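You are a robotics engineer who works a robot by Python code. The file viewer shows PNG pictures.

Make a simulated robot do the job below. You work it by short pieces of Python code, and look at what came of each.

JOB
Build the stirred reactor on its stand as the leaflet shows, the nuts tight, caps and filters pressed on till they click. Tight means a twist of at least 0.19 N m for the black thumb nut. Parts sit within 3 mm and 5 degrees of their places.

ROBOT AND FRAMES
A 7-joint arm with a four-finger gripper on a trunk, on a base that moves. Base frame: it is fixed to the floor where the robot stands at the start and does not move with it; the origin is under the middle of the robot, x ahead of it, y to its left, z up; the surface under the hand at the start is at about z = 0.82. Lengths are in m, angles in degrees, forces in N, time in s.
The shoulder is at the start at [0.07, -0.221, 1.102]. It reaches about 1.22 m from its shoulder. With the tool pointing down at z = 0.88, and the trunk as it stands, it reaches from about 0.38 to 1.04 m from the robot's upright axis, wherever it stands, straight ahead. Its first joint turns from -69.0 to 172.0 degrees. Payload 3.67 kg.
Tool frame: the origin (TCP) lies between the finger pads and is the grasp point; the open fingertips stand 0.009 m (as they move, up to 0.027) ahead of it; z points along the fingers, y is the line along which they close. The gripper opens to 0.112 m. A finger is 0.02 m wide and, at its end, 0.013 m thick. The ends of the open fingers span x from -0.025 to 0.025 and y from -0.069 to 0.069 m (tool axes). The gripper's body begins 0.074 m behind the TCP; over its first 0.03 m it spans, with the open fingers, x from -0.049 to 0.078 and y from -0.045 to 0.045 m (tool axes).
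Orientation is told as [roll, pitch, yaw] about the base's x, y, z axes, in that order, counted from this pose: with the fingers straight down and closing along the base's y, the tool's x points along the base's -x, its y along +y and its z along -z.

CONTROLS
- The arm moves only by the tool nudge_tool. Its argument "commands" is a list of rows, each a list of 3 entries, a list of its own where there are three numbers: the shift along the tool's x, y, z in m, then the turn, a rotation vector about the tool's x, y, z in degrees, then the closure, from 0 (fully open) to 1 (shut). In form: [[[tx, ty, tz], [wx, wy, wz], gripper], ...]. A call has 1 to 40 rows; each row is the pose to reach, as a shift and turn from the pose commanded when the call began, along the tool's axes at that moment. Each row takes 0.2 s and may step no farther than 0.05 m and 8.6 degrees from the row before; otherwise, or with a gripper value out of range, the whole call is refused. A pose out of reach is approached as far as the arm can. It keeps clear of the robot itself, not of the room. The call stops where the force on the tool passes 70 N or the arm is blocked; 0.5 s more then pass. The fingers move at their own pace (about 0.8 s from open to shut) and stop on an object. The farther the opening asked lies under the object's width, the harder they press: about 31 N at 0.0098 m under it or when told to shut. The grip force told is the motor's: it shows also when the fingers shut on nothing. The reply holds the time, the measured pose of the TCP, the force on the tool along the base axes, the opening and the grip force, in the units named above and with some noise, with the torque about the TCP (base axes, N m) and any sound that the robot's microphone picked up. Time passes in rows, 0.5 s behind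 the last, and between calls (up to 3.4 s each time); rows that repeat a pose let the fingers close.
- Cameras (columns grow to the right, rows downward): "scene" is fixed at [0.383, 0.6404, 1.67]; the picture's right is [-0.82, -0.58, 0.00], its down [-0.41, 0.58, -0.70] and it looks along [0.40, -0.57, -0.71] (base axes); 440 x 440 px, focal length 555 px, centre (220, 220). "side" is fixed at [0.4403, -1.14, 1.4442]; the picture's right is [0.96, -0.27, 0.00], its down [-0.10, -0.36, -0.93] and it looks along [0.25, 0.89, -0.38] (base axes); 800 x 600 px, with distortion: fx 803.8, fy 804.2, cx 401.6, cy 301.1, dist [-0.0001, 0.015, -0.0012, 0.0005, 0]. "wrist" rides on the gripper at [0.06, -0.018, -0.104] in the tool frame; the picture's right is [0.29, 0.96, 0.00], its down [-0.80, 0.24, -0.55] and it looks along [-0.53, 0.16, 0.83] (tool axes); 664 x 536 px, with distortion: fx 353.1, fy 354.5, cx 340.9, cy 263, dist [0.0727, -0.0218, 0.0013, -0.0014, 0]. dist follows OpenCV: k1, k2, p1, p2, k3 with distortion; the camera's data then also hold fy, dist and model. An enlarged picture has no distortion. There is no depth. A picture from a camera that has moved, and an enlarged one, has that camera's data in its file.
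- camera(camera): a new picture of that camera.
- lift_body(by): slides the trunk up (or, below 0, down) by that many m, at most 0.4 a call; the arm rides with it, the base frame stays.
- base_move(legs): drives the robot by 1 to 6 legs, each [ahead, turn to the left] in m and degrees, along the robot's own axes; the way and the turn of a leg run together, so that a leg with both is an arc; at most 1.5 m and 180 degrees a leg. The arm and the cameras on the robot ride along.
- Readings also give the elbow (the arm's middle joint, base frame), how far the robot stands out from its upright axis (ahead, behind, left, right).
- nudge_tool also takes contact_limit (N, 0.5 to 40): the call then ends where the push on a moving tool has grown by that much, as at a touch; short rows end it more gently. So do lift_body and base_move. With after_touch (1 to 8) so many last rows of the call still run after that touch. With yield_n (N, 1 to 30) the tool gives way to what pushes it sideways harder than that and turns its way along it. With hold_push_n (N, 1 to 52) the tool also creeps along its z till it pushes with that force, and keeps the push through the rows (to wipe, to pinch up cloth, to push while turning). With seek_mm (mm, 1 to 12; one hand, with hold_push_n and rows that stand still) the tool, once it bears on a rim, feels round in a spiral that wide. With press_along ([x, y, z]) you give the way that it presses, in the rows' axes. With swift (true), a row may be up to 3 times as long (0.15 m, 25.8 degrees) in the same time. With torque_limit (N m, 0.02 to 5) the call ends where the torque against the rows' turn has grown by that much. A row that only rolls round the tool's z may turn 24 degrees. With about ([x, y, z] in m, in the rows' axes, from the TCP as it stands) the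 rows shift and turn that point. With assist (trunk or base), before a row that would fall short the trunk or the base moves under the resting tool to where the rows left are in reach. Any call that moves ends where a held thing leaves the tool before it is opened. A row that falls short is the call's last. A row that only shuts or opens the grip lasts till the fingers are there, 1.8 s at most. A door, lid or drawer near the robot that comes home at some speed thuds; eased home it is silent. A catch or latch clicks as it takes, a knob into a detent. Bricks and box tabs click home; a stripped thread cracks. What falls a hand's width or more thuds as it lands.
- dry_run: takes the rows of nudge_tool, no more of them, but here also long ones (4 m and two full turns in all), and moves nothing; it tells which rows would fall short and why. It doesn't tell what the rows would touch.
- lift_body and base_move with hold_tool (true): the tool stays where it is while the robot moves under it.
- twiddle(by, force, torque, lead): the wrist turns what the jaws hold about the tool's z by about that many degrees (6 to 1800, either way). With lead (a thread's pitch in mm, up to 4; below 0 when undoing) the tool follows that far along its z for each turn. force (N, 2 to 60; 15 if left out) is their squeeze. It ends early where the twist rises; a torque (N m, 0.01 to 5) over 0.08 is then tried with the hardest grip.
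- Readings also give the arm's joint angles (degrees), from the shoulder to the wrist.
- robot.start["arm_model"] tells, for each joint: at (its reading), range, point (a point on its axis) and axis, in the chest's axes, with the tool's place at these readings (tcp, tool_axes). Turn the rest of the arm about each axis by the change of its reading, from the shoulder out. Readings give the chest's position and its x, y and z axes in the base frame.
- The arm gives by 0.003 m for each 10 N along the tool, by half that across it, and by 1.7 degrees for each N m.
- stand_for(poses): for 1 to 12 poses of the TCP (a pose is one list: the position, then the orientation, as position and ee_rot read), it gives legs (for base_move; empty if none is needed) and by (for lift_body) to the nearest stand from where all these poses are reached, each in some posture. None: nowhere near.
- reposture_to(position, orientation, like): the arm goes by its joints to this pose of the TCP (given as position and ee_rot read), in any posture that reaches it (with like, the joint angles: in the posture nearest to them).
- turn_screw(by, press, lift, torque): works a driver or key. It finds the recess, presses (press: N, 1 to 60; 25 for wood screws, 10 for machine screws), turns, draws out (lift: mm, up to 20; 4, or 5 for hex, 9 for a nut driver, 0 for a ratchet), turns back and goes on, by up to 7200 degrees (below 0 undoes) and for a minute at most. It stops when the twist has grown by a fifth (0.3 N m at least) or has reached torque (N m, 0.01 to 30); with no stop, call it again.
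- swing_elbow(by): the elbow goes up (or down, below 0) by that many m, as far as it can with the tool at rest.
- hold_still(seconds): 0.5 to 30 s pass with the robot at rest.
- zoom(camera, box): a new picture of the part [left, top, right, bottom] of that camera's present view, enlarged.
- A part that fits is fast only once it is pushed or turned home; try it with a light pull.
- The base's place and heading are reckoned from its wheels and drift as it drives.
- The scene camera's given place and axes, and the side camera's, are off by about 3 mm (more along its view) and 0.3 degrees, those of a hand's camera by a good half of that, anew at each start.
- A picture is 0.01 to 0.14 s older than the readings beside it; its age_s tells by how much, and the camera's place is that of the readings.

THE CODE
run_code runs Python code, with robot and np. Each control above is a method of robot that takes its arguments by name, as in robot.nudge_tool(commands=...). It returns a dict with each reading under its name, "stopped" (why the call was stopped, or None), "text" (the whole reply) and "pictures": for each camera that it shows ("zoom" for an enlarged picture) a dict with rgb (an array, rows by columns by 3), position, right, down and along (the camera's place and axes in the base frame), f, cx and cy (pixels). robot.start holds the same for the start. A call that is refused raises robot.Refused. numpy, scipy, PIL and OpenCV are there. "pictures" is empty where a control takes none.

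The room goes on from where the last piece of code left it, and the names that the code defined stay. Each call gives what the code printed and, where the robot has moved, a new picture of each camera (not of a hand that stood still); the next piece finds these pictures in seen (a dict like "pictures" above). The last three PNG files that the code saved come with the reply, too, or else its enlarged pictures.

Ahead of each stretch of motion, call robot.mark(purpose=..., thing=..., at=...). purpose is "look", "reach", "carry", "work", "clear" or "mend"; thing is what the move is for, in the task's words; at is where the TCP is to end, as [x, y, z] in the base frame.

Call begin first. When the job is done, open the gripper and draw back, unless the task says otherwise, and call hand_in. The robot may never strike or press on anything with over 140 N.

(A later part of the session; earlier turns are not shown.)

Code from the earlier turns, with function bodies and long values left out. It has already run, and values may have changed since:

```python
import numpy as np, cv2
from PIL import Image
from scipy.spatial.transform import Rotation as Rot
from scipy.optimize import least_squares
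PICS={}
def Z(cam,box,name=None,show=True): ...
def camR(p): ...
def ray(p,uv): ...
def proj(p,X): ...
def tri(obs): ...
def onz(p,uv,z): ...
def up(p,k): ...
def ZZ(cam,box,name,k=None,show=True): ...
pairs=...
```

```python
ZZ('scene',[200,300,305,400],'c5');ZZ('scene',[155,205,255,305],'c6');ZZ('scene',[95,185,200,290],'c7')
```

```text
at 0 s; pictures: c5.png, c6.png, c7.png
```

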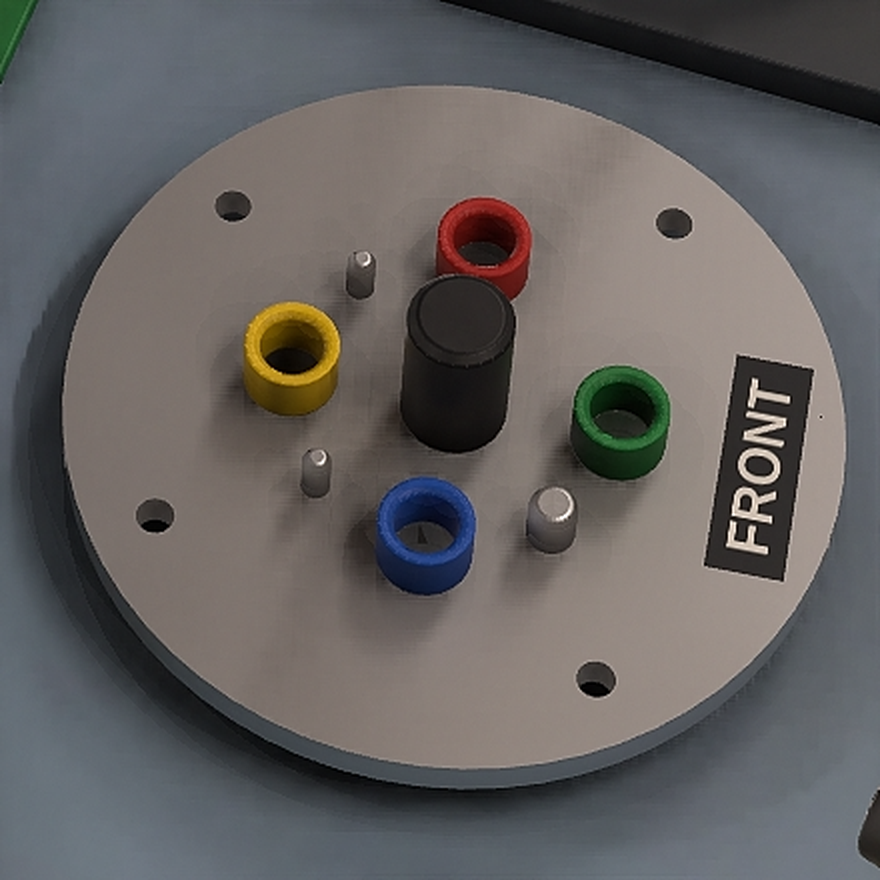

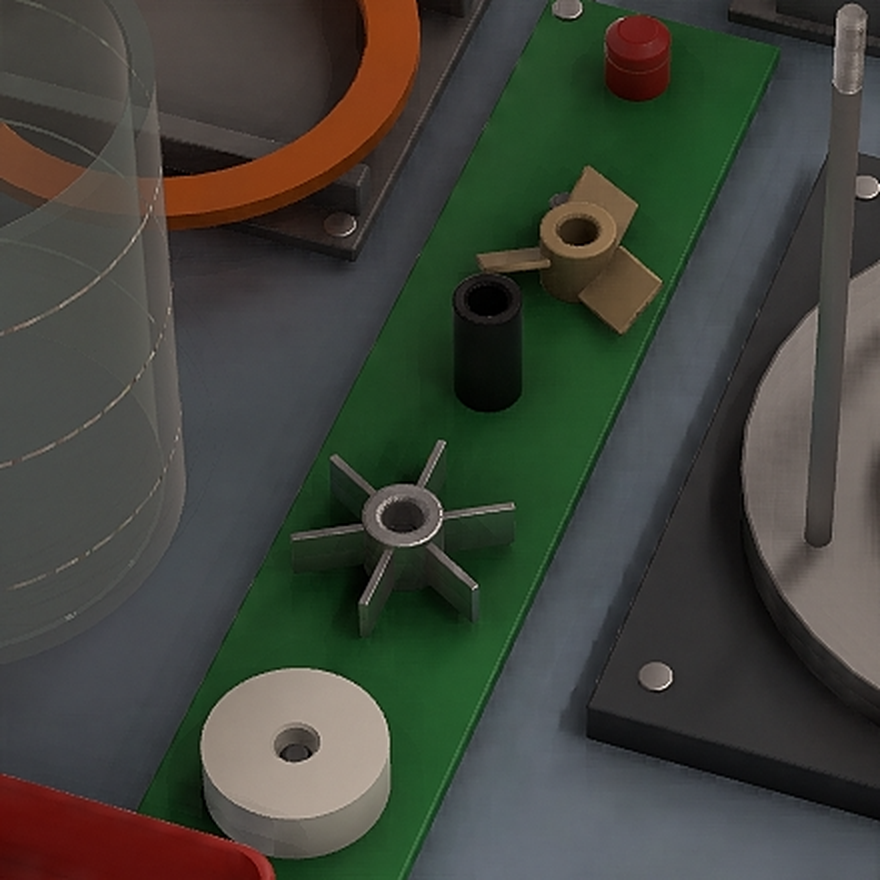

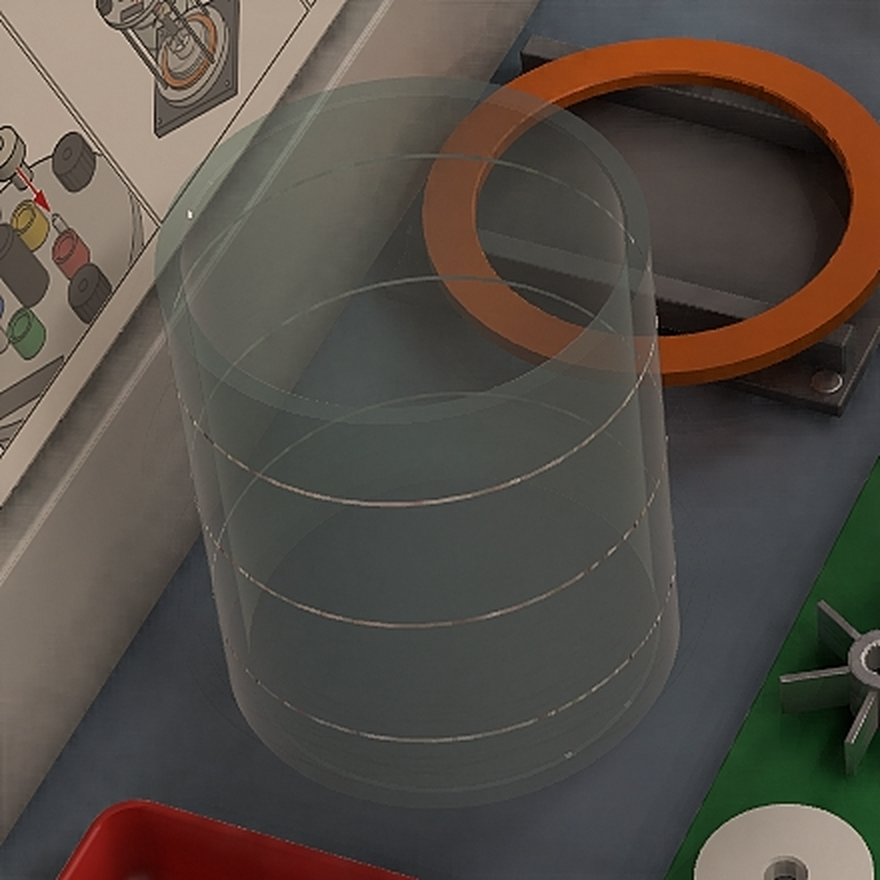

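```python
pairs.update({
'FR_top':[('s1',(367,209)),('c2',(473,308))],
'white_top':[('s7',(152,179)),('c6',(297,742))],
'rush_top':[('s7',(268,251)),('c6',(402,514))],
'sleeve_top':[('s7',(374,276)),('c6',(488,298))],
'prop_top':[('s7',(429,382)),('c6',(578,229))],
'knob_top':[('s6',(342,156)),('c5',(461,315))],
'hFL':[('s6',(144,234)),('c5',(596,679))],
'hFR':[('s6',(334,355)),('c5',(674,223))],
'hBR':[('s6',(566,254)),('c5',(233,206))],
'hBL':[('s6',(428,175)),('c5',(155,515))],
'pgreen':[('s6',(246,254)),('c5',(622,407))],
'pred':[('s6',(406,262)),('c5',(485,236))],
'pyellow':[('s6',(439,195)),('c5',(292,343))],
'pblue':[('s6',(284,189)),('c5',(426,520))],
'pinP':[('s6',(233,221)),('c5',(555,503))],
'filt1':[('s5',(347,57)),('c2',(310,475))],
'filt2':[('s5',(442,132)),('c2',(360,337))],
'purple':[('s5',(518,301)),('c2',(516,200))],
'nut1':[('s5',(175,152)),('c2',(519,621))],
'nut2':[('s5',(185,252)),('c2',(667,509))],
'nut3':[('s5',(338,347)),('c2',(671,329))],
'nut4':[('s5',(441,439)),('c2',(711,200))],
'trayS1':[('s5',(51,218)),('c2',(649,743))],
'trayS2':[('s5',(757,432)),('c2',(371,123))],
'yel_top':[('s4',(181,38)),('c3',(314,365))],
'blu_top':[('s4',(277,59)),('c3',(362,244))],
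'grn_top':[('s4',(372,231)),('c3',(398,256))],
'red_top':[('s4',(487,175)),('c3',(447,73))],
'yel_hole':[('s4',(170,351)),('c3',(296,645))],
'blu_hole':[('s4',(262,413)),('c3',(342,551))],
'red_hole':[('s4',(463,548)),('c3',(421,375))],
})
T={}
for k,o in pairs.items():
    X,e=tri(o);T[k]=X;print(k,X,float(e[0]))
def fitcirc(obs,c0,r0,z=None):
    # horizontal circle from rim points
    def res(v):
        zz=v[3] if z is None else z
        out=[]
        for p,pts in obs:
            for uv in pts:
                X=onz(p,uv,zz); out.append(np.hypot(X[0]-v[0],X[1]-v[1])-v[2])
        return np.array(out)*1000
    v0=[c0[0],c0[1],r0]+([c0[2]] if z is None else [])
    s=least_squares(res,v0,x_scale=0.001); return s.x,np.round(np.std(s.fun),2)
print('ringB out',fitcirc([('c4',[(385,205),(801,207),(590,76),(590,342)]),('s3',[(357,385),(754,420),(530,304),(600,503)])],[.93,-.2,.84],.054))
print('ringB in',fitcirc([('c4',[(429,205),(757,208),(590,102),(590,315)]),('s3',[(392,388),(712,416),(530,324),(600,480)])],[.93,-.2,.84],.054))
print('ringA out',fitcirc([('c4',[(84,595),(541,595),(320,435),(320,753)]),('s3',[(403,180),(220,94),(290,250),(59,170)])],[.93,-.05,.84],.054))
print('ringA in',fitcirc([('c4',[(131,595),(494,595),(320,465),(320,721)]),('s3',[(220,111),(290,232),(82,170)])],[.93,-.05,.84],.054))
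print('glass top',fitcirc([('c7',[(155,255),(650,235),(420,76),(390,423)]),('s8',[(212,110),(541,125),(370,59),(380,172)])],[.9,.08,.95],.05))
print('glass bot',fitcirc([('c7',[(450,807),(680,630),(240,715)]),('s8',[(207,478),(370,543),(260,525)])],[.9,.08,.82],.05))
print('lid',fitcirc([('c5',[(63,400),(846,440),(440,85),(470,769)]),('s6',[(77,275),(612,250),(340,377),(400,155)])],[.63,.18,.84],.08))
print('base disc',fitcirc([('c1',[(114,580),(771,620),(410,356),(460,855)]),('s2',[(153,305),(648,285),(380,416),(430,185)])],[.69,0,.84],.08))
print('boss',fitcirc([('c1',[(262,550),(628,575),(440,425),(450,704)]),('s2',[(261,262),(539,262),(400,327),(430,198)])],[.69,0,.85],.04))
print('boss o',fitcirc([('c1',[(251,560),(638,590),(450,715)]),('s2',[(255,275),(545,275),(400,337)])],[.69,0,.85],.04))
```

```text
shaft_top [ 0.6923 -0.005   0.9381] 1.52
shaft_bot [ 0.6924 -0.0049  0.8517] 1.73
FL_top [0.6408 0.0362 1.0007] 1.55
FL_bot [0.6409 0.0366 0.8395] 1.88
BL_top [0.7339 0.0461 1.0007] 1.69
BL_bot [0.734  0.0468 0.8399] 1.88
FR_bot [ 0.6707 -0.0676  0.8395] 1.72
BR_bot [ 0.7551 -0.0264  0.8395] 1.74
scr_FR [ 0.6389 -0.1016  0.8282] 1.8
scr_BR [ 0.7892 -0.0587  0.8288] 1.8
filt1 [ 0.7363 -0.157   0.8548] 1.6
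filt2 [ 0.7487 -0.2002  0.8547] 1.44
nut1 [ 0.6879 -0.1619  0.8364] 1.54
FR_top [ 0.6706 -0.0676  1.0006] 1.41
white_top [0.7956 0.1547 0.8349] 2.29
rush_top [0.814  0.0924 0.8368] 2.4
sleeve_top [0.8291 0.0392 0.8511] 2.04
prop_top [ 0.8325 -0.0012  0.8368] 2.14
knob_top [0.6299 0.186  0.8685] 2.04
hFL [0.5735 0.2214 0.8344] 2.35
hFR [0.6156 0.1214 0.8345] 2.18
hBR [0.6945 0.1721 0.8346] 2.28
hBL [0.665  0.2421 0.8347] 2.5
pgreen [0.5982 0.1727 0.8461] 2.24
pred [0.6429 0.1543 0.8462] 2.23
pyellow [0.661  0.1992 0.8466] 2.36
pblue [0.6164 0.2173 0.8461] 2.44
pinP [0.5979 0.1989 0.8455] 2.17
purple [ 0.7466 -0.2676  0.8463] 1.25
nut2 [ 0.6783 -0.2092  0.8364] 1.54
nut3 [ 0.7034 -0.2602  0.8363] 1.46
nut4 [ 0.7158 -0.3036  0.8362] 1.34
trayS1 [ 0.6548 -0.1605  0.8212] 1.8
trayS2 [ 0.7974 -0.3003  0.8208] 1.52
yel_top [ 0.8325 -0.1297  0.9788] 1.41
blu_top [ 0.8447 -0.1727  0.9887] 1.19
grn_top [ 0.8571 -0.216   0.9535] 1.03
red_top [ 0.8696 -0.2591  0.9885] 0.81
yel_hole [ 0.8327 -0.1297  0.8761] 1.49
blu_hole [ 0.8447 -0.1735  0.876 ] 1.09
red_hole [ 0.8698 -0.2599  0.8758] 1.12
ringB out (array([ 0.9868, -0.1726,  0.0608,  0.8365]), np.float64(1.41))
ringB in (array([ 0.9863, -0.1724,  0.0483,  0.8363]), np.float64(1.48))
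ringA out (array([0.9532, 0.0013, 0.0604, 0.8366]), np.float64(1.66))
ringA in (array([0.9532, 0.0012, 0.0491, 0.836 ]), np.float64(1.77))
glass top (array([0.9145, 0.1297, 0.054 , 0.9461]), np.float64(2.21))
glass bot (array([0.9148, 0.1311, 0.0544, 0.8151]), np.float64(2.1))
lid (array([0.6298, 0.1854, 0.0803, 0.8338]), np.float64(1.69))
base disc (array([ 0.6929, -0.006 ,  0.0802,  0.8388]), np.float64(1.44))
boss (array([ 0.6928, -0.0058,  0.045 ,  0.8511]), np.float64(1.57))
boss o (array([ 0.6928, -0.0058,  0.0468,  0.8483]), np.float64(1.73))
at 0 s; pictures: none, as the robot has not moved
```

```python
ZZ('scene',[270,260,440,440],'g1')
p=robot.camera(camera='wrist')['pictures']['wrist']; PICS['w0']=p
q=up(p,1.6); PICS['w0u']=q
im=(255*(q['rgb']/255.)**0.7).astype(np.uint8)
Image.fromarray(im).save('w0.png')
Image.fromarray((255*(PICS['g1']['rgb']/255.)**0.55).astype(np.uint8)).save('g1.png')
```

```text
at 0 s; pictures: w0.png, g1.png
```

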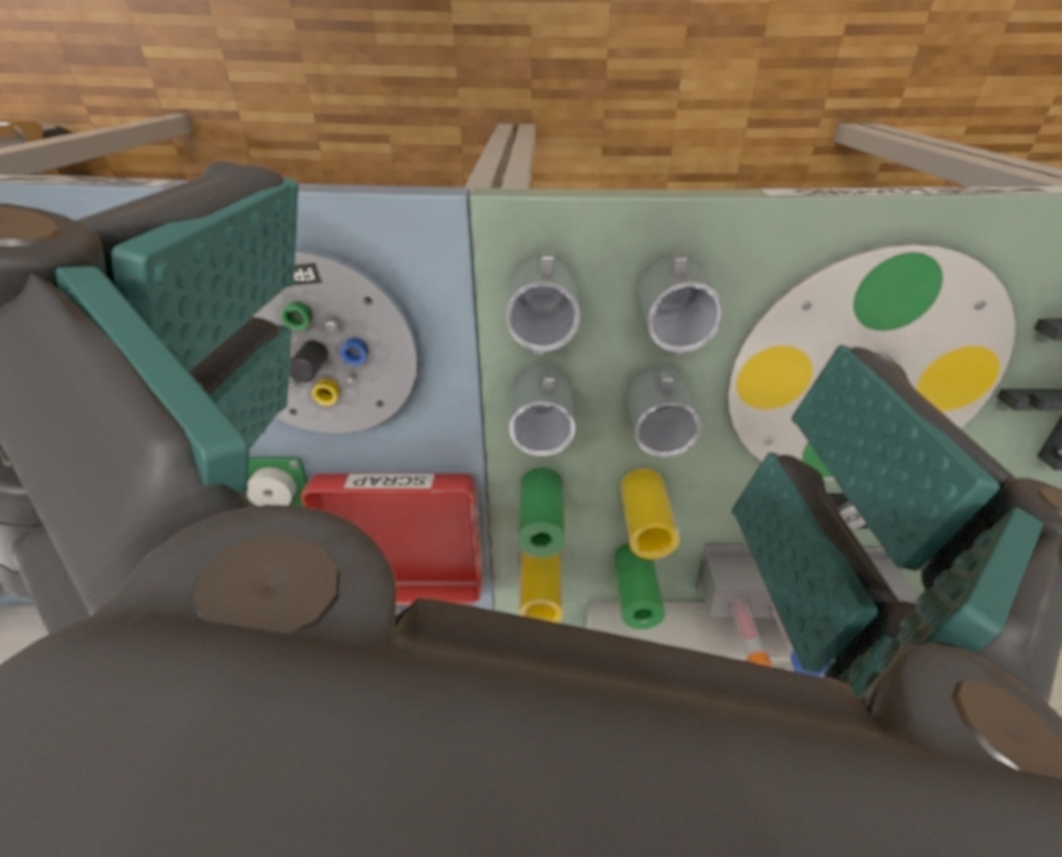

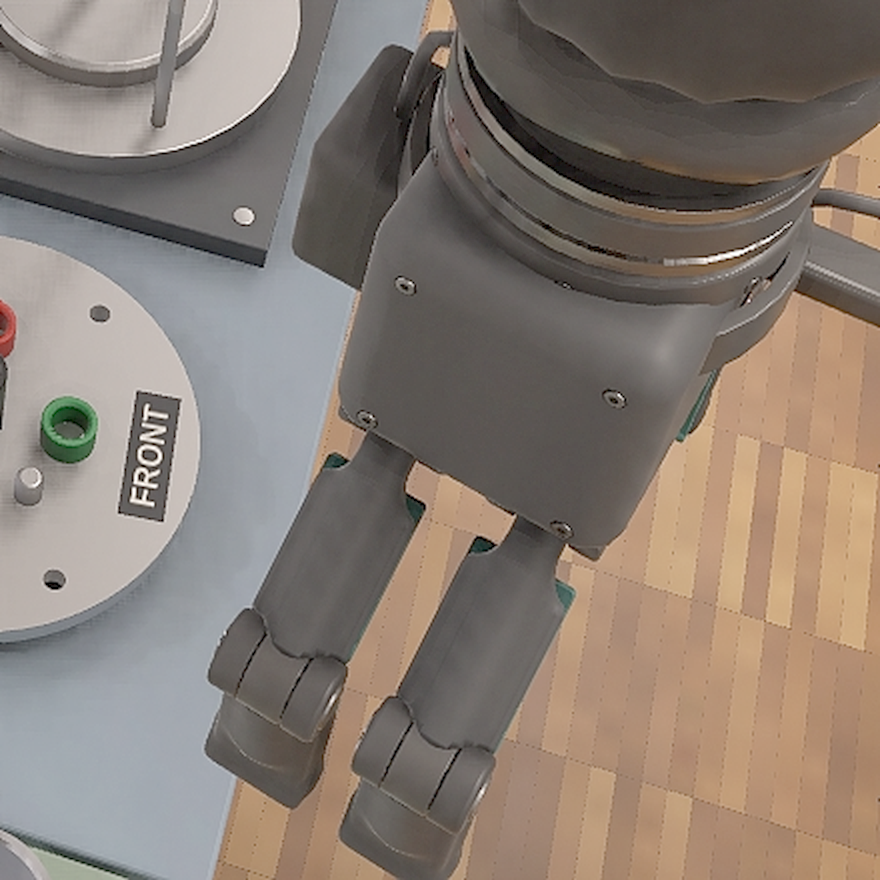

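```python
R0=np.diag([-1.,1,-1])
def Rm(rpy): return Rot.from_euler('xyz',rpy,degrees=True).as_matrix()@R0
def rpy_of(R): return Rot.from_matrix(R@R0.T).as_euler('xyz',degrees=True)
p0=np.array(robot.start['position']);Rs=Rm(robot.start['ee_rot'])
ps=[robot.camera(camera='wrist') for i in range(5)]
print(ps[0].keys()); print([x['pictures']['wrist']['position'] for x in ps])
def toolray(p,uv,tp,tR):
    o,d=ray(p,uv); return tR.T@(o-tp),tR.T@d
def onplane(o,d,ax,val): return o+d*(val-o[ax])/d[ax]
for nm,uv,y in [('L near tip outer',(297,183),-.056),('L near root outer',(135,270),-.056),('L near tip inner',(293,280),-.056),('L far tip a',(290,325),-.056),('L far tip b',(286,400),-.056),
  ('R near tip o',(838,347),.056),('R near tip i',(793,418),.056),('R near root o',(975,487),.056),('R near root i',(903,562),.056),('R far tip i',(768,455),.056),('R far tip o',(733,511),.056),('R far root i',(858,612),.056),('R far root o',(812,668),.056)]:
    o,d=toolray(PICS['w0u'],uv,p0,Rs); print(nm,onplane(o,d,1,y))
def relrow(pc,Rc,p,R,g): return [list(map(float,Rc.T@(np.array(p)-pc))),list(map(float,Rot.from_matrix(Rc.T@R).as_rotvec(degrees=True))),float(g)]
rows=[relrow(p0,Rs,p,Rm([0,0,y]),0.5) for p,y in [([.66,.11,1.12],-35),([.938,-.186,1.06],-74),([.938,-.186,.858],-74),([.938,-.186,1.06],-74),([.643,-.02,1.06],-74),([.643,-.02,.88],-74)]]
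print(robot.dry_run(commands=rows)['text'])
ZZ('wrist',[440,190,664,440],'wf1');ZZ('wrist',[0,90,240,330],'wf2')
```

```text
dict_keys(['stopped', 'text', 'taken', 'pictures'])
[array([0.3718, 0.3021, 1.2574]), array([0.3718, 0.3021, 1.2574]), array([0.3718, 0.3021, 1.2574]), array([0.3718, 0.3021, 1.2574]), array([0.3718, 0.3021, 1.2574])]
L near tip outer [ 0.0253 -0.056   0.0127]
L near root outer [ 0.0259 -0.056  -0.0384]
L near tip inner [ 0.0056 -0.056   0.0128]
L far tip a [-0.0048 -0.056   0.0123]
L far tip b [-0.0248 -0.056   0.0124]
R near tip o [0.0275 0.056  0.0039]
R near tip i [0.0096 0.056  0.0033]
R near root o [ 0.0275  0.056  -0.0404]
R near root i [ 0.0114  0.056  -0.0402]
R far tip i [-0.0015  0.056   0.0036]
R far tip o [-0.0195  0.056   0.0032]
R far root i [-0.001   0.056  -0.0405]
R far root o [-0.0161  0.056  -0.0412]
every row is in reach
at 0 s; pictures: scene, wrist, side, wf1.png, wf2.png
```

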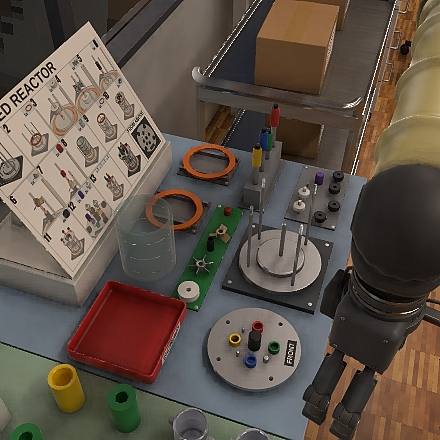

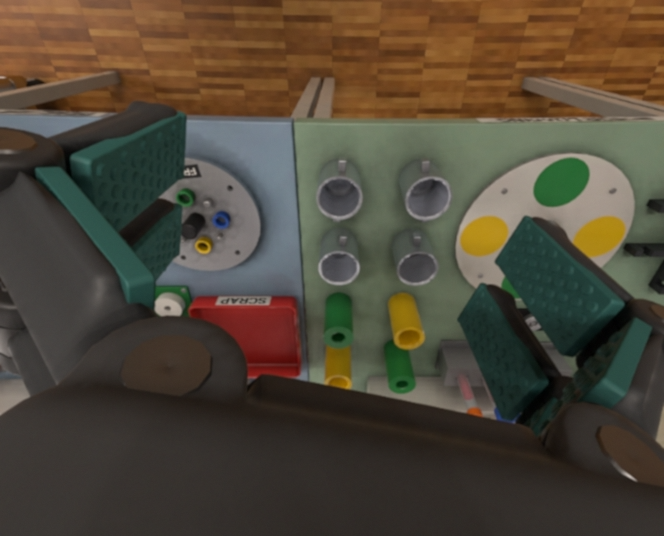

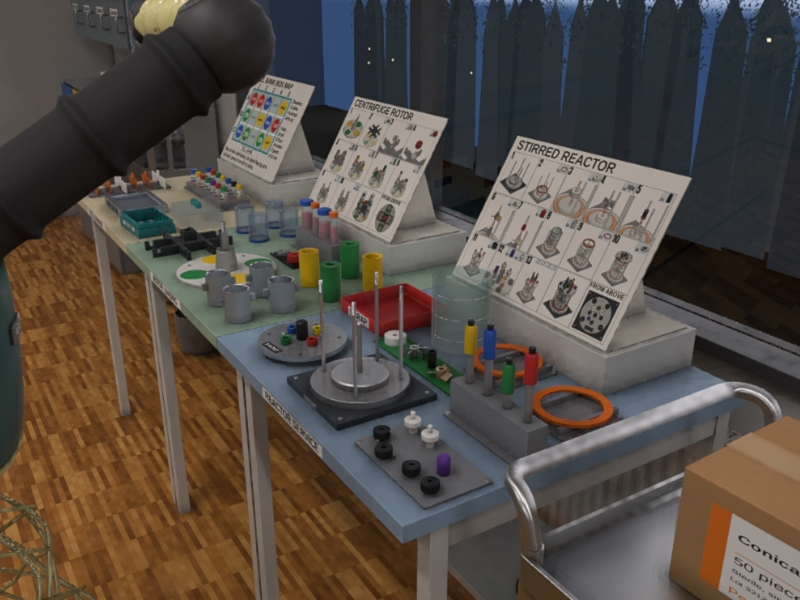

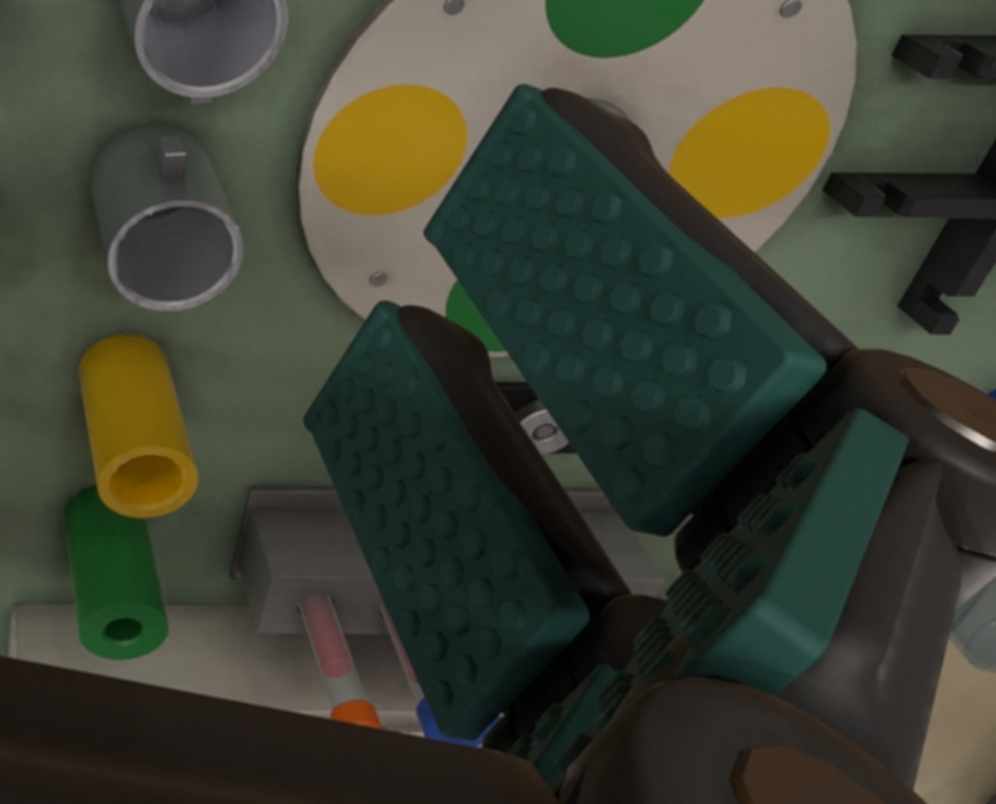

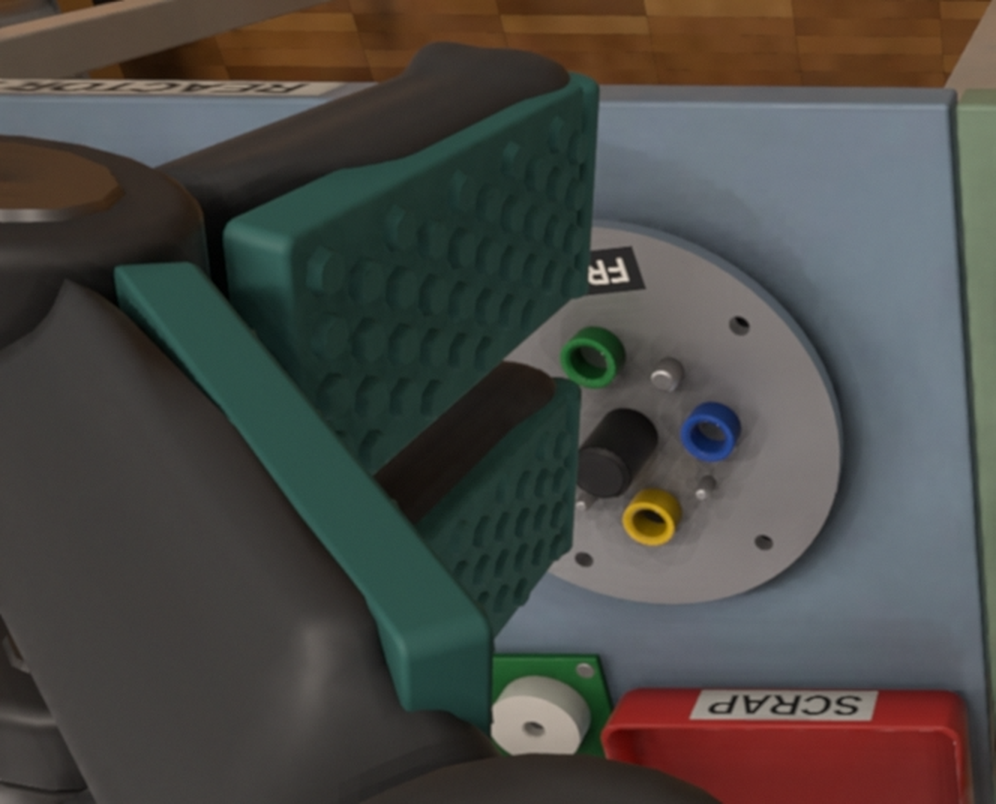

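```python
ST={'p':p0.copy(),'R':Rs.copy(),'g':0.0,'last':robot.start}
LOG=[]
def G(w): return float(np.clip(1-w/0.112,0,1))
def upd(r,quiet=False):
    ST['p']=np.array(r['position']);ST['R']=Rm(r['ee_rot']);ST['last']=r
    LOG.append({k:v for k,v in r.items() if k!='pictures'})
    if not quiet:
        print('t',r['time'],'pos',r['position'],'rot',r['ee_rot'],'F',r['contact_force'],'T',r['ft_torque'],'w',r['width'],'gf',r['grip_force'],'| stop:',r['stopped'])
        known=('time','position','ee_rot','contact_force','ft_torque','width','grip_force','joint angles','elbow','trunk travel','robot x','stands out','chest ')
        ex=[l for l in r['text'].split('\n') if not l.startswith(known)]
        if ex: print('   ',' / '.join(ex))
        print('    j',r['joint angles'],'chest z',r['chest position'][2])
    return r
def smooth_path(way,v=0.035,w=7.0,blend=0.03,minrows=3):
    # way: list of (p,R,g); first is the start. Rounded corners, eased ends.
    P=[np.array(x[0],float) for x in way]; Rr=[x[1] for x in way]; Gs=[x[2] for x in way]
    L=[max(np.linalg.norm(P[i+1]-P[i]),np.degrees(Rot.from_matrix(Rr[i].T@Rr[i+1]).magnitude())*v/w,1e-5) for i in range(len(P)-1)]
    S=np.r_[0,np.cumsum(L)]
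    def at(s):
        i=int(np.clip(np.searchsorted(S,s)-1,0,len(L)-1)); u=np.clip((s-S[i])/L[i],0,1)
        return P[i]+u*(P[i+1]-P[i]), Rr[i]@Rot.from_rotvec(u*Rot.from_matrix(Rr[i].T@Rr[i+1]).as_rotvec()).as_matrix(), Gs[i]+u*(Gs[i+1]-Gs[i])
    def pos(s):
        for i in range(1,len(P)-1):
            b=min(blend,L[i-1]/2,L[i]/2)
            if abs(s-S[i])<b:
                u=(s-S[i]+b)/(2*b); A=at(S[i]-b)[0];C=at(S[i]+b)[0]
                return (1-u)**2*A+2*u*(1-u)*P[i]+u*u*C
        return at(s)[0]
    n=max(minrows,int(np.ceil(S[-1]/v))+2)
    wt=np.minimum(1,np.minimum((np.arange(n)+0.7)/2.2,(n-np.arange(n)-0.5)/2.6)); ss=np.cumsum(wt)/wt.sum()*S[-1]
    return [(pos(s),at(s)[1],at(s)[2]) for s in ss]
def toR(o):
    if o is None: return None
    if np.isscalar(o): return Rm([0,0,o])
    o=np.array(o,float)
    return o if o.shape==(3,3) else Rm(o)
def mkrows(wps,hold=0,**kw):
    way=[(ST['p'],ST['R'],ST['g'])]
    for wp in wps:
        p=wp[0]; o=wp[1] if len(wp)>1 else None; g=wp[2] if len(wp)>2 else None
        way.append((way[-1][0] if p is None else np.array(p,float),way[-1][1] if o is None else toR(o),way[-1][2] if g is None else g))
    pts=smooth_path(way,**kw)
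    # the opening is asked in steps of 4 mm or more
    gl=ST['g'];rows=[];gend=way[-1][2]
    for i,(p,R,g) in enumerate(pts):
        if abs(g-gend)<0.04 and all(abs(q[2]-gend)<0.04 for q in pts[i:]): gl=gend
        elif abs(g-gl)>=0.04: gl=g
        rows.append(relrow(ST['p'],ST['R'],p,R,gl))
    rows+= [rows[-1]]*hold
    return rows,way[-1]
def go(wps,v=0.035,w=7.0,blend=0.03,hold=0,minrows=3,**opt):
    rows,end=mkrows(wps,hold=hold,v=v,w=w,blend=blend,minrows=minrows)
    r=robot.nudge_tool(commands=rows,**opt); ST['g']=rows[-1][2]; upd(r)
    print('    rows',len(rows),'err mm',np.round((ST['p']-end[0])*1000,2),'deg',np.round(Rot.from_matrix(ST['R']@end[1].T).as_rotvec(degrees=True),2))
    return r
def grip(w=None,g=None,n=1):
    g=G(w) if g is None else g
    r=robot.nudge_tool(commands=[[[0,0,0],[0,0,0],g]]*n); ST['g']=g; return upd(r)
def W(name,k=1.5,show=True,gam=0.8):
    p=robot.camera(camera='wrist')['pictures']['wrist']; p['cam']='wrist'; q=up(p,k); q['tp']=ST['p'].copy(); q['tR']=ST['R'].copy(); PICS[name]=q
    if show: Image.fromarray((255*(q['rgb']/255.)**gam).astype(np.uint8)).save(name+'.png')
    return q
_ZZ=ZZ
def ZZ(cam,box,name,k=None,show=True,gam=0.8):
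    q=_ZZ(cam,box,name,k,show=False); q['tp']=ST['p'].copy(); q['tR']=ST['R'].copy()
    if show: Image.fromarray((255*(q['rgb']/255.)**gam).astype(np.uint8)).save(name+'.png')
    return q
PICS['w0u'].update(cam='wrist',tp=p0,tR=Rs)
for n in ('wf1','wf2'): PICS[n].update(tp=p0,tR=Rs)
robot.mark(purpose='reach',thing='lower orange gasket',at=[.938,-.186,.858])
go([([.64,.115,1.12],-35,G(0.075))])
W('w1');ZZ('side',[200,60,500,330],'g2',gam=0.55)
```

```text
t 2.7 pos [0.6423, 0.1157, 1.1174] rot [0.1, 0.1, -34.8] F [0.0, 1.3, -1.3] T [-0.01, 0.05, 0.0] w 0.0744 gf 0.2 | stop: None
    joints allow a turn about the tool's z of: [270.0, -110.0]
    j [118.7, 18.1, 82.6, 99.0, 117.2, 87.7, -66.5] chest z 1.1016
    rows 11 err mm [ 2.3  0.7 -2.6] deg [0.14 0.02 0.2 ]
at 3 s; pictures: scene, wrist, side, w1.png, g2.png
```

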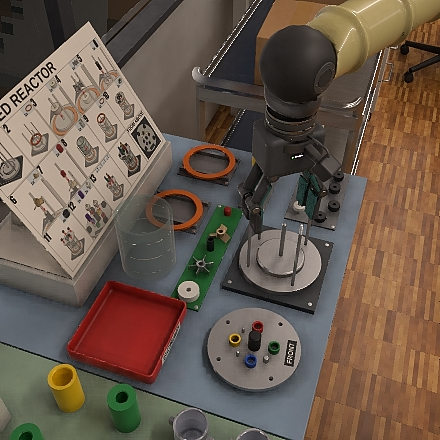

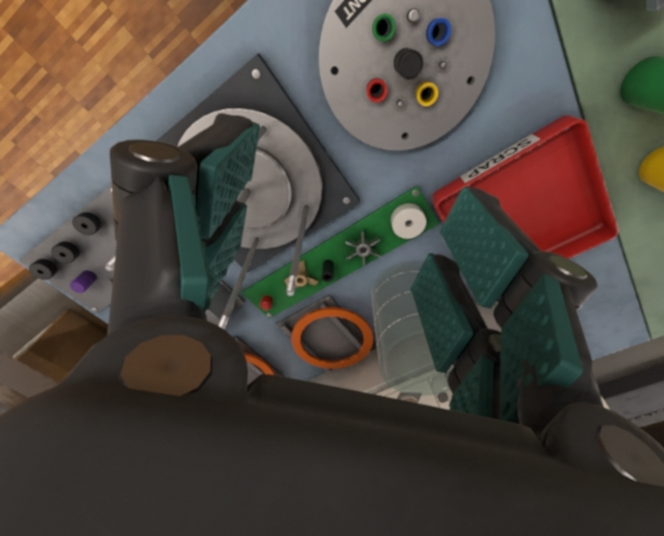

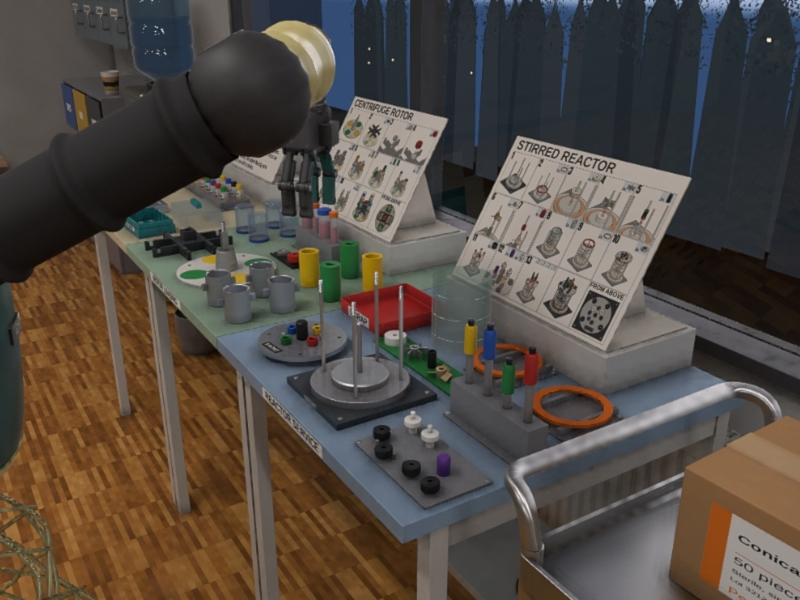

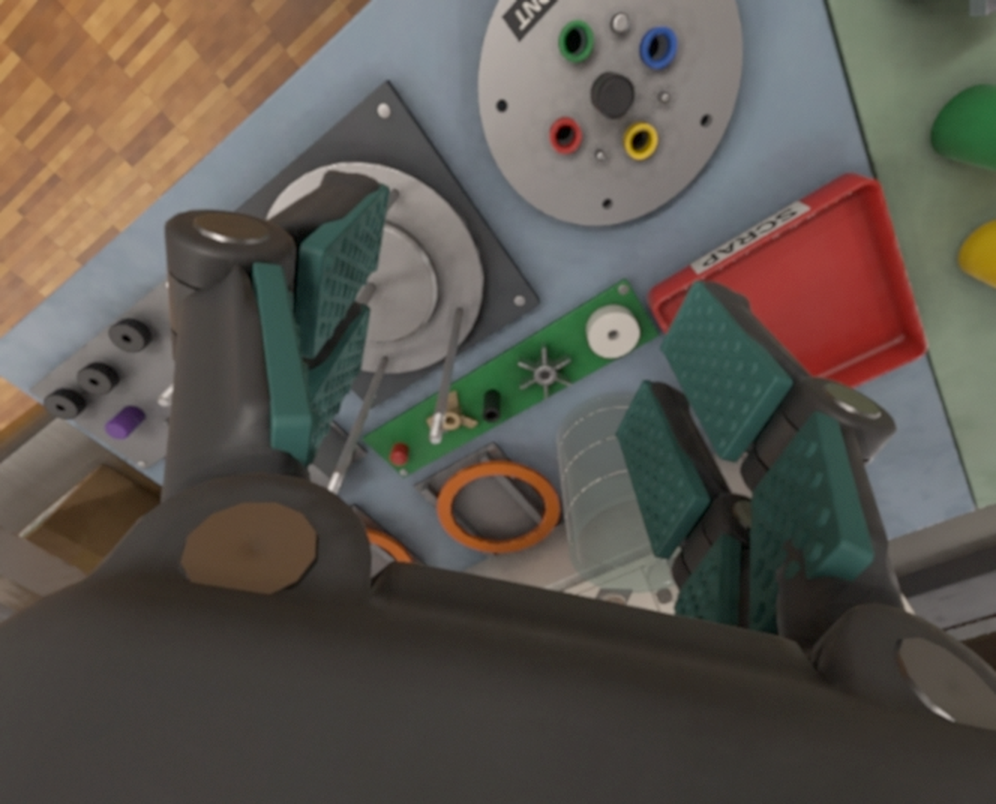

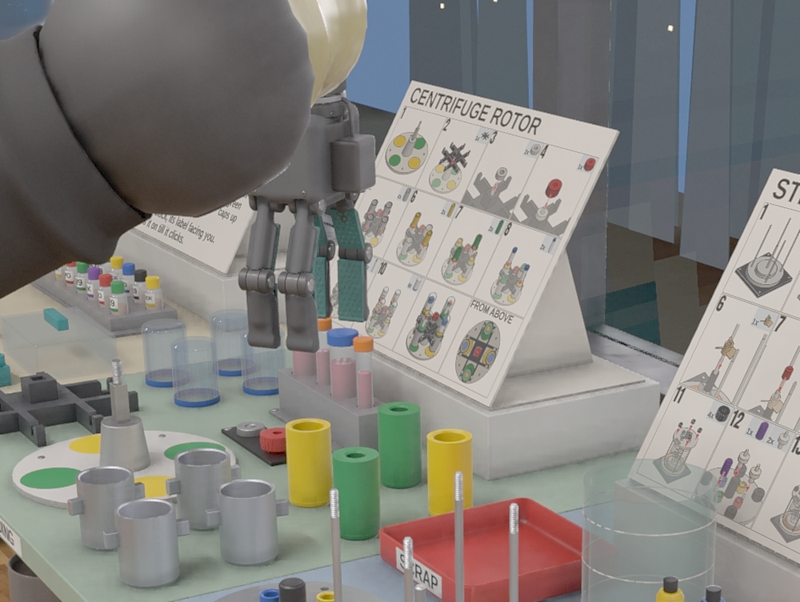

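```python
print(PICS['w1']['position'], ST['last']['pictures']['wrist']['position'], seen['wrist']['position'])
ZZ('scene',[225,90,365,240],'g3',gam=0.5)
ZZ('wrist',[240,0,500,215],'w1a');ZZ('wrist',[225,170,455,360],'w1b')
```

```text
Traceback (most recent call last):
  File "code15", line 1, in <module>
    print(PICS['w1']['position'], ST['last']['pictures']['wrist']['position'], seen['wrist']['position'])
                                  ~~~~~~~~~~~~~~~~~~~~~~^^^^^^^^^
KeyError: 'wrist'
at 3 s; pictures: none, as the robot has not moved
```

```python
print(PICS['w1']['position'], seen['wrist']['position'], robot.camera(camera='wrist')['pictures']['wrist']['position'])
print(ST['p']+ST['R']@np.array([0.06,-0.018,-0.104]), Rs.T@(PICS['w0']['position']-p0), ST['R'].T@(PICS['w1']['position']-ST['p']))
print(camR(PICS['w0'])@Rs, camR(PICS['w1'])@ST['R'])
print(robot.camera(camera='wrist')['text'])
ZZ('scene',[225,90,365,240],'g3',gam=0.5)
ZZ('wrist',[240,0,500,215],'w1a');ZZ('wrist',[225,170,455,360],'w1b')
```

```text
[0.5827 0.1363 1.2212] [0.5827 0.1363 1.2212] [0.5827 0.1363 1.2212]
[0.5828 0.1349 1.2215] [ 0.0611 -0.0176 -0.1038] [ 0.0609 -0.0169 -0.1037]
[[ 0.2869  0.958  -0.001 ]
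 [-0.7979  0.2384 -0.5537]
 [-0.5302  0.1597  0.8327]] [[ 0.2869  0.9579 -0.0004]
 [-0.7987  0.239  -0.5523]
 [-0.529   0.1588  0.8337]]
taken
at 3 s; pictures: g3.png, w1a.png, w1b.png
```

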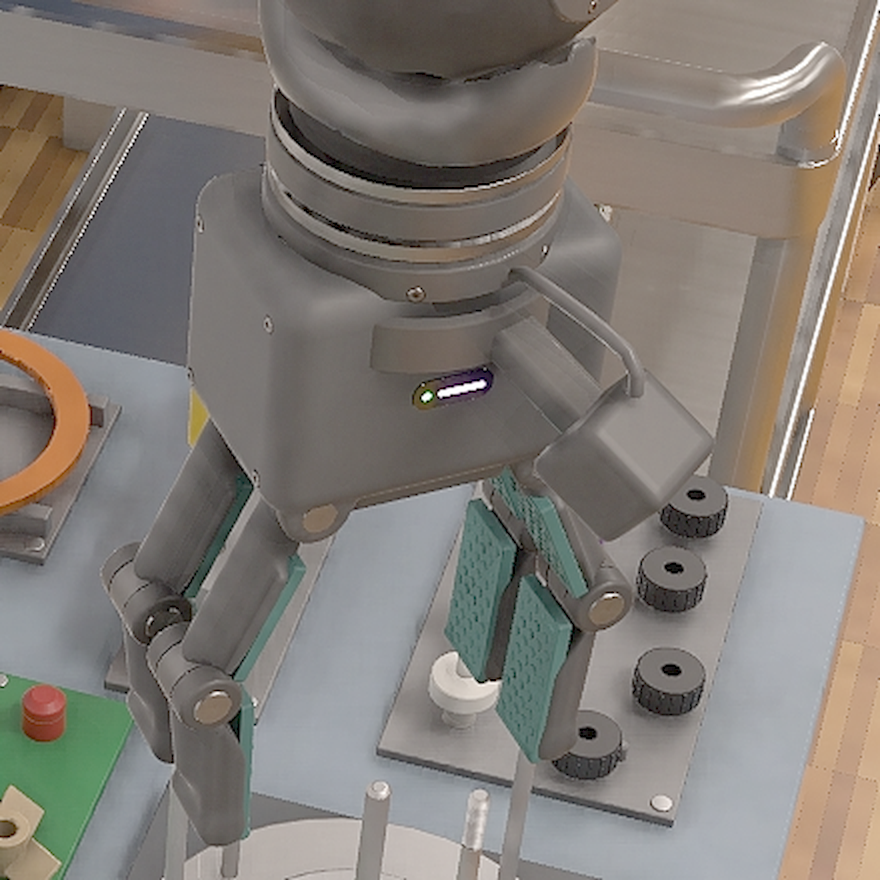

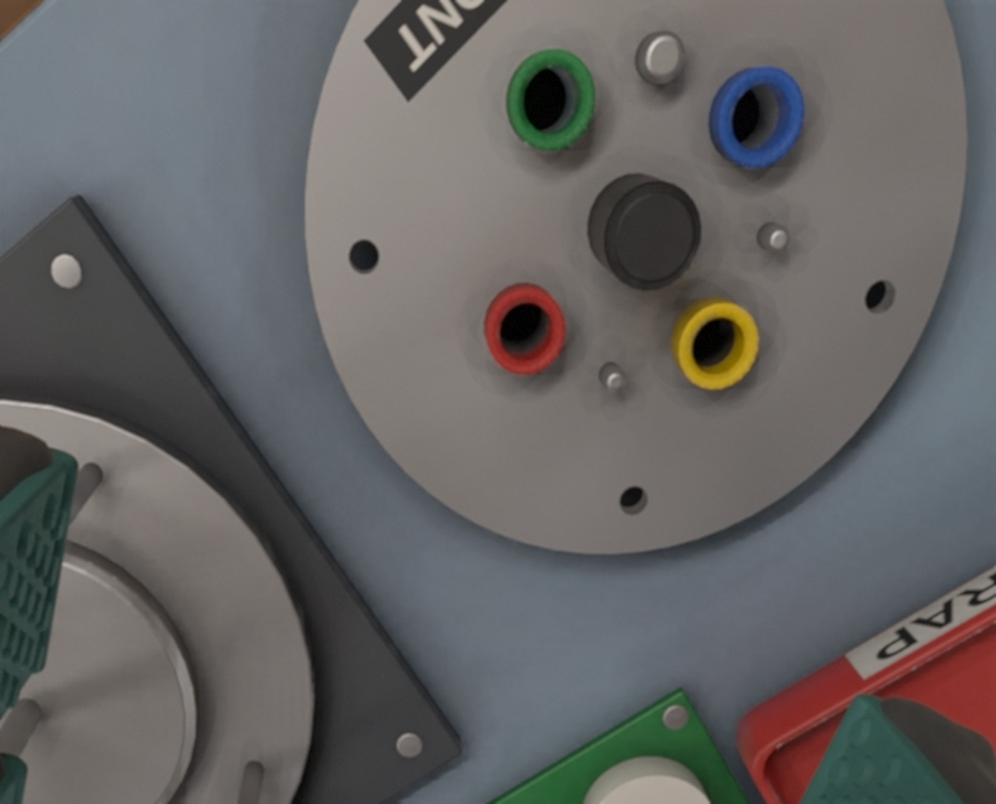

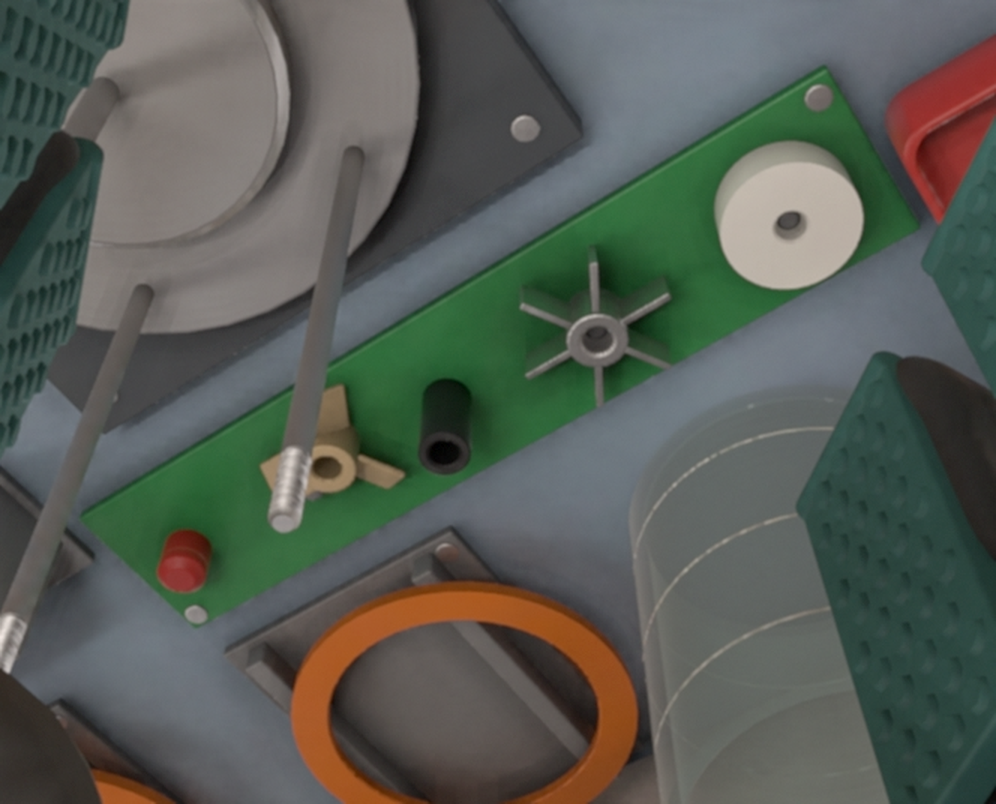

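```python
ZZ('side',[255,90,375,225],'g2b',gam=0.5,show=False)
go([([.925,-.178,1.06],-74,G(0.040)),([.938,-.186,.895],-74,G(0.040))],blend=0.05)
W('w2');ZZ('side',[440,190,640,440],'g4',gam=0.55);ZZ('scene',[130,20,300,190],'g5',gam=0.55)
```

```text
t 7.5 pos [0.9357, -0.1862, 0.8987] rot [-0.2, -0.2, -74.4] F [-0.5, 1.0, -0.1] T [0.04, 0.0, 0.04] w 0.0404 gf 0.0 | stop: None
    joints allow a turn about the tool's z of: [250.0, -100.0]
    j [103.3, 28.4, 67.5, 68.7, 106.8, 79.9, -69.1] chest z 1.1016
    rows 19 err mm [-2.3 -0.2  3.7] deg [-0.25  0.14 -0.4 ]
at 8 s; pictures: scene, wrist, side, w2.png, g4.png, g5.png
```

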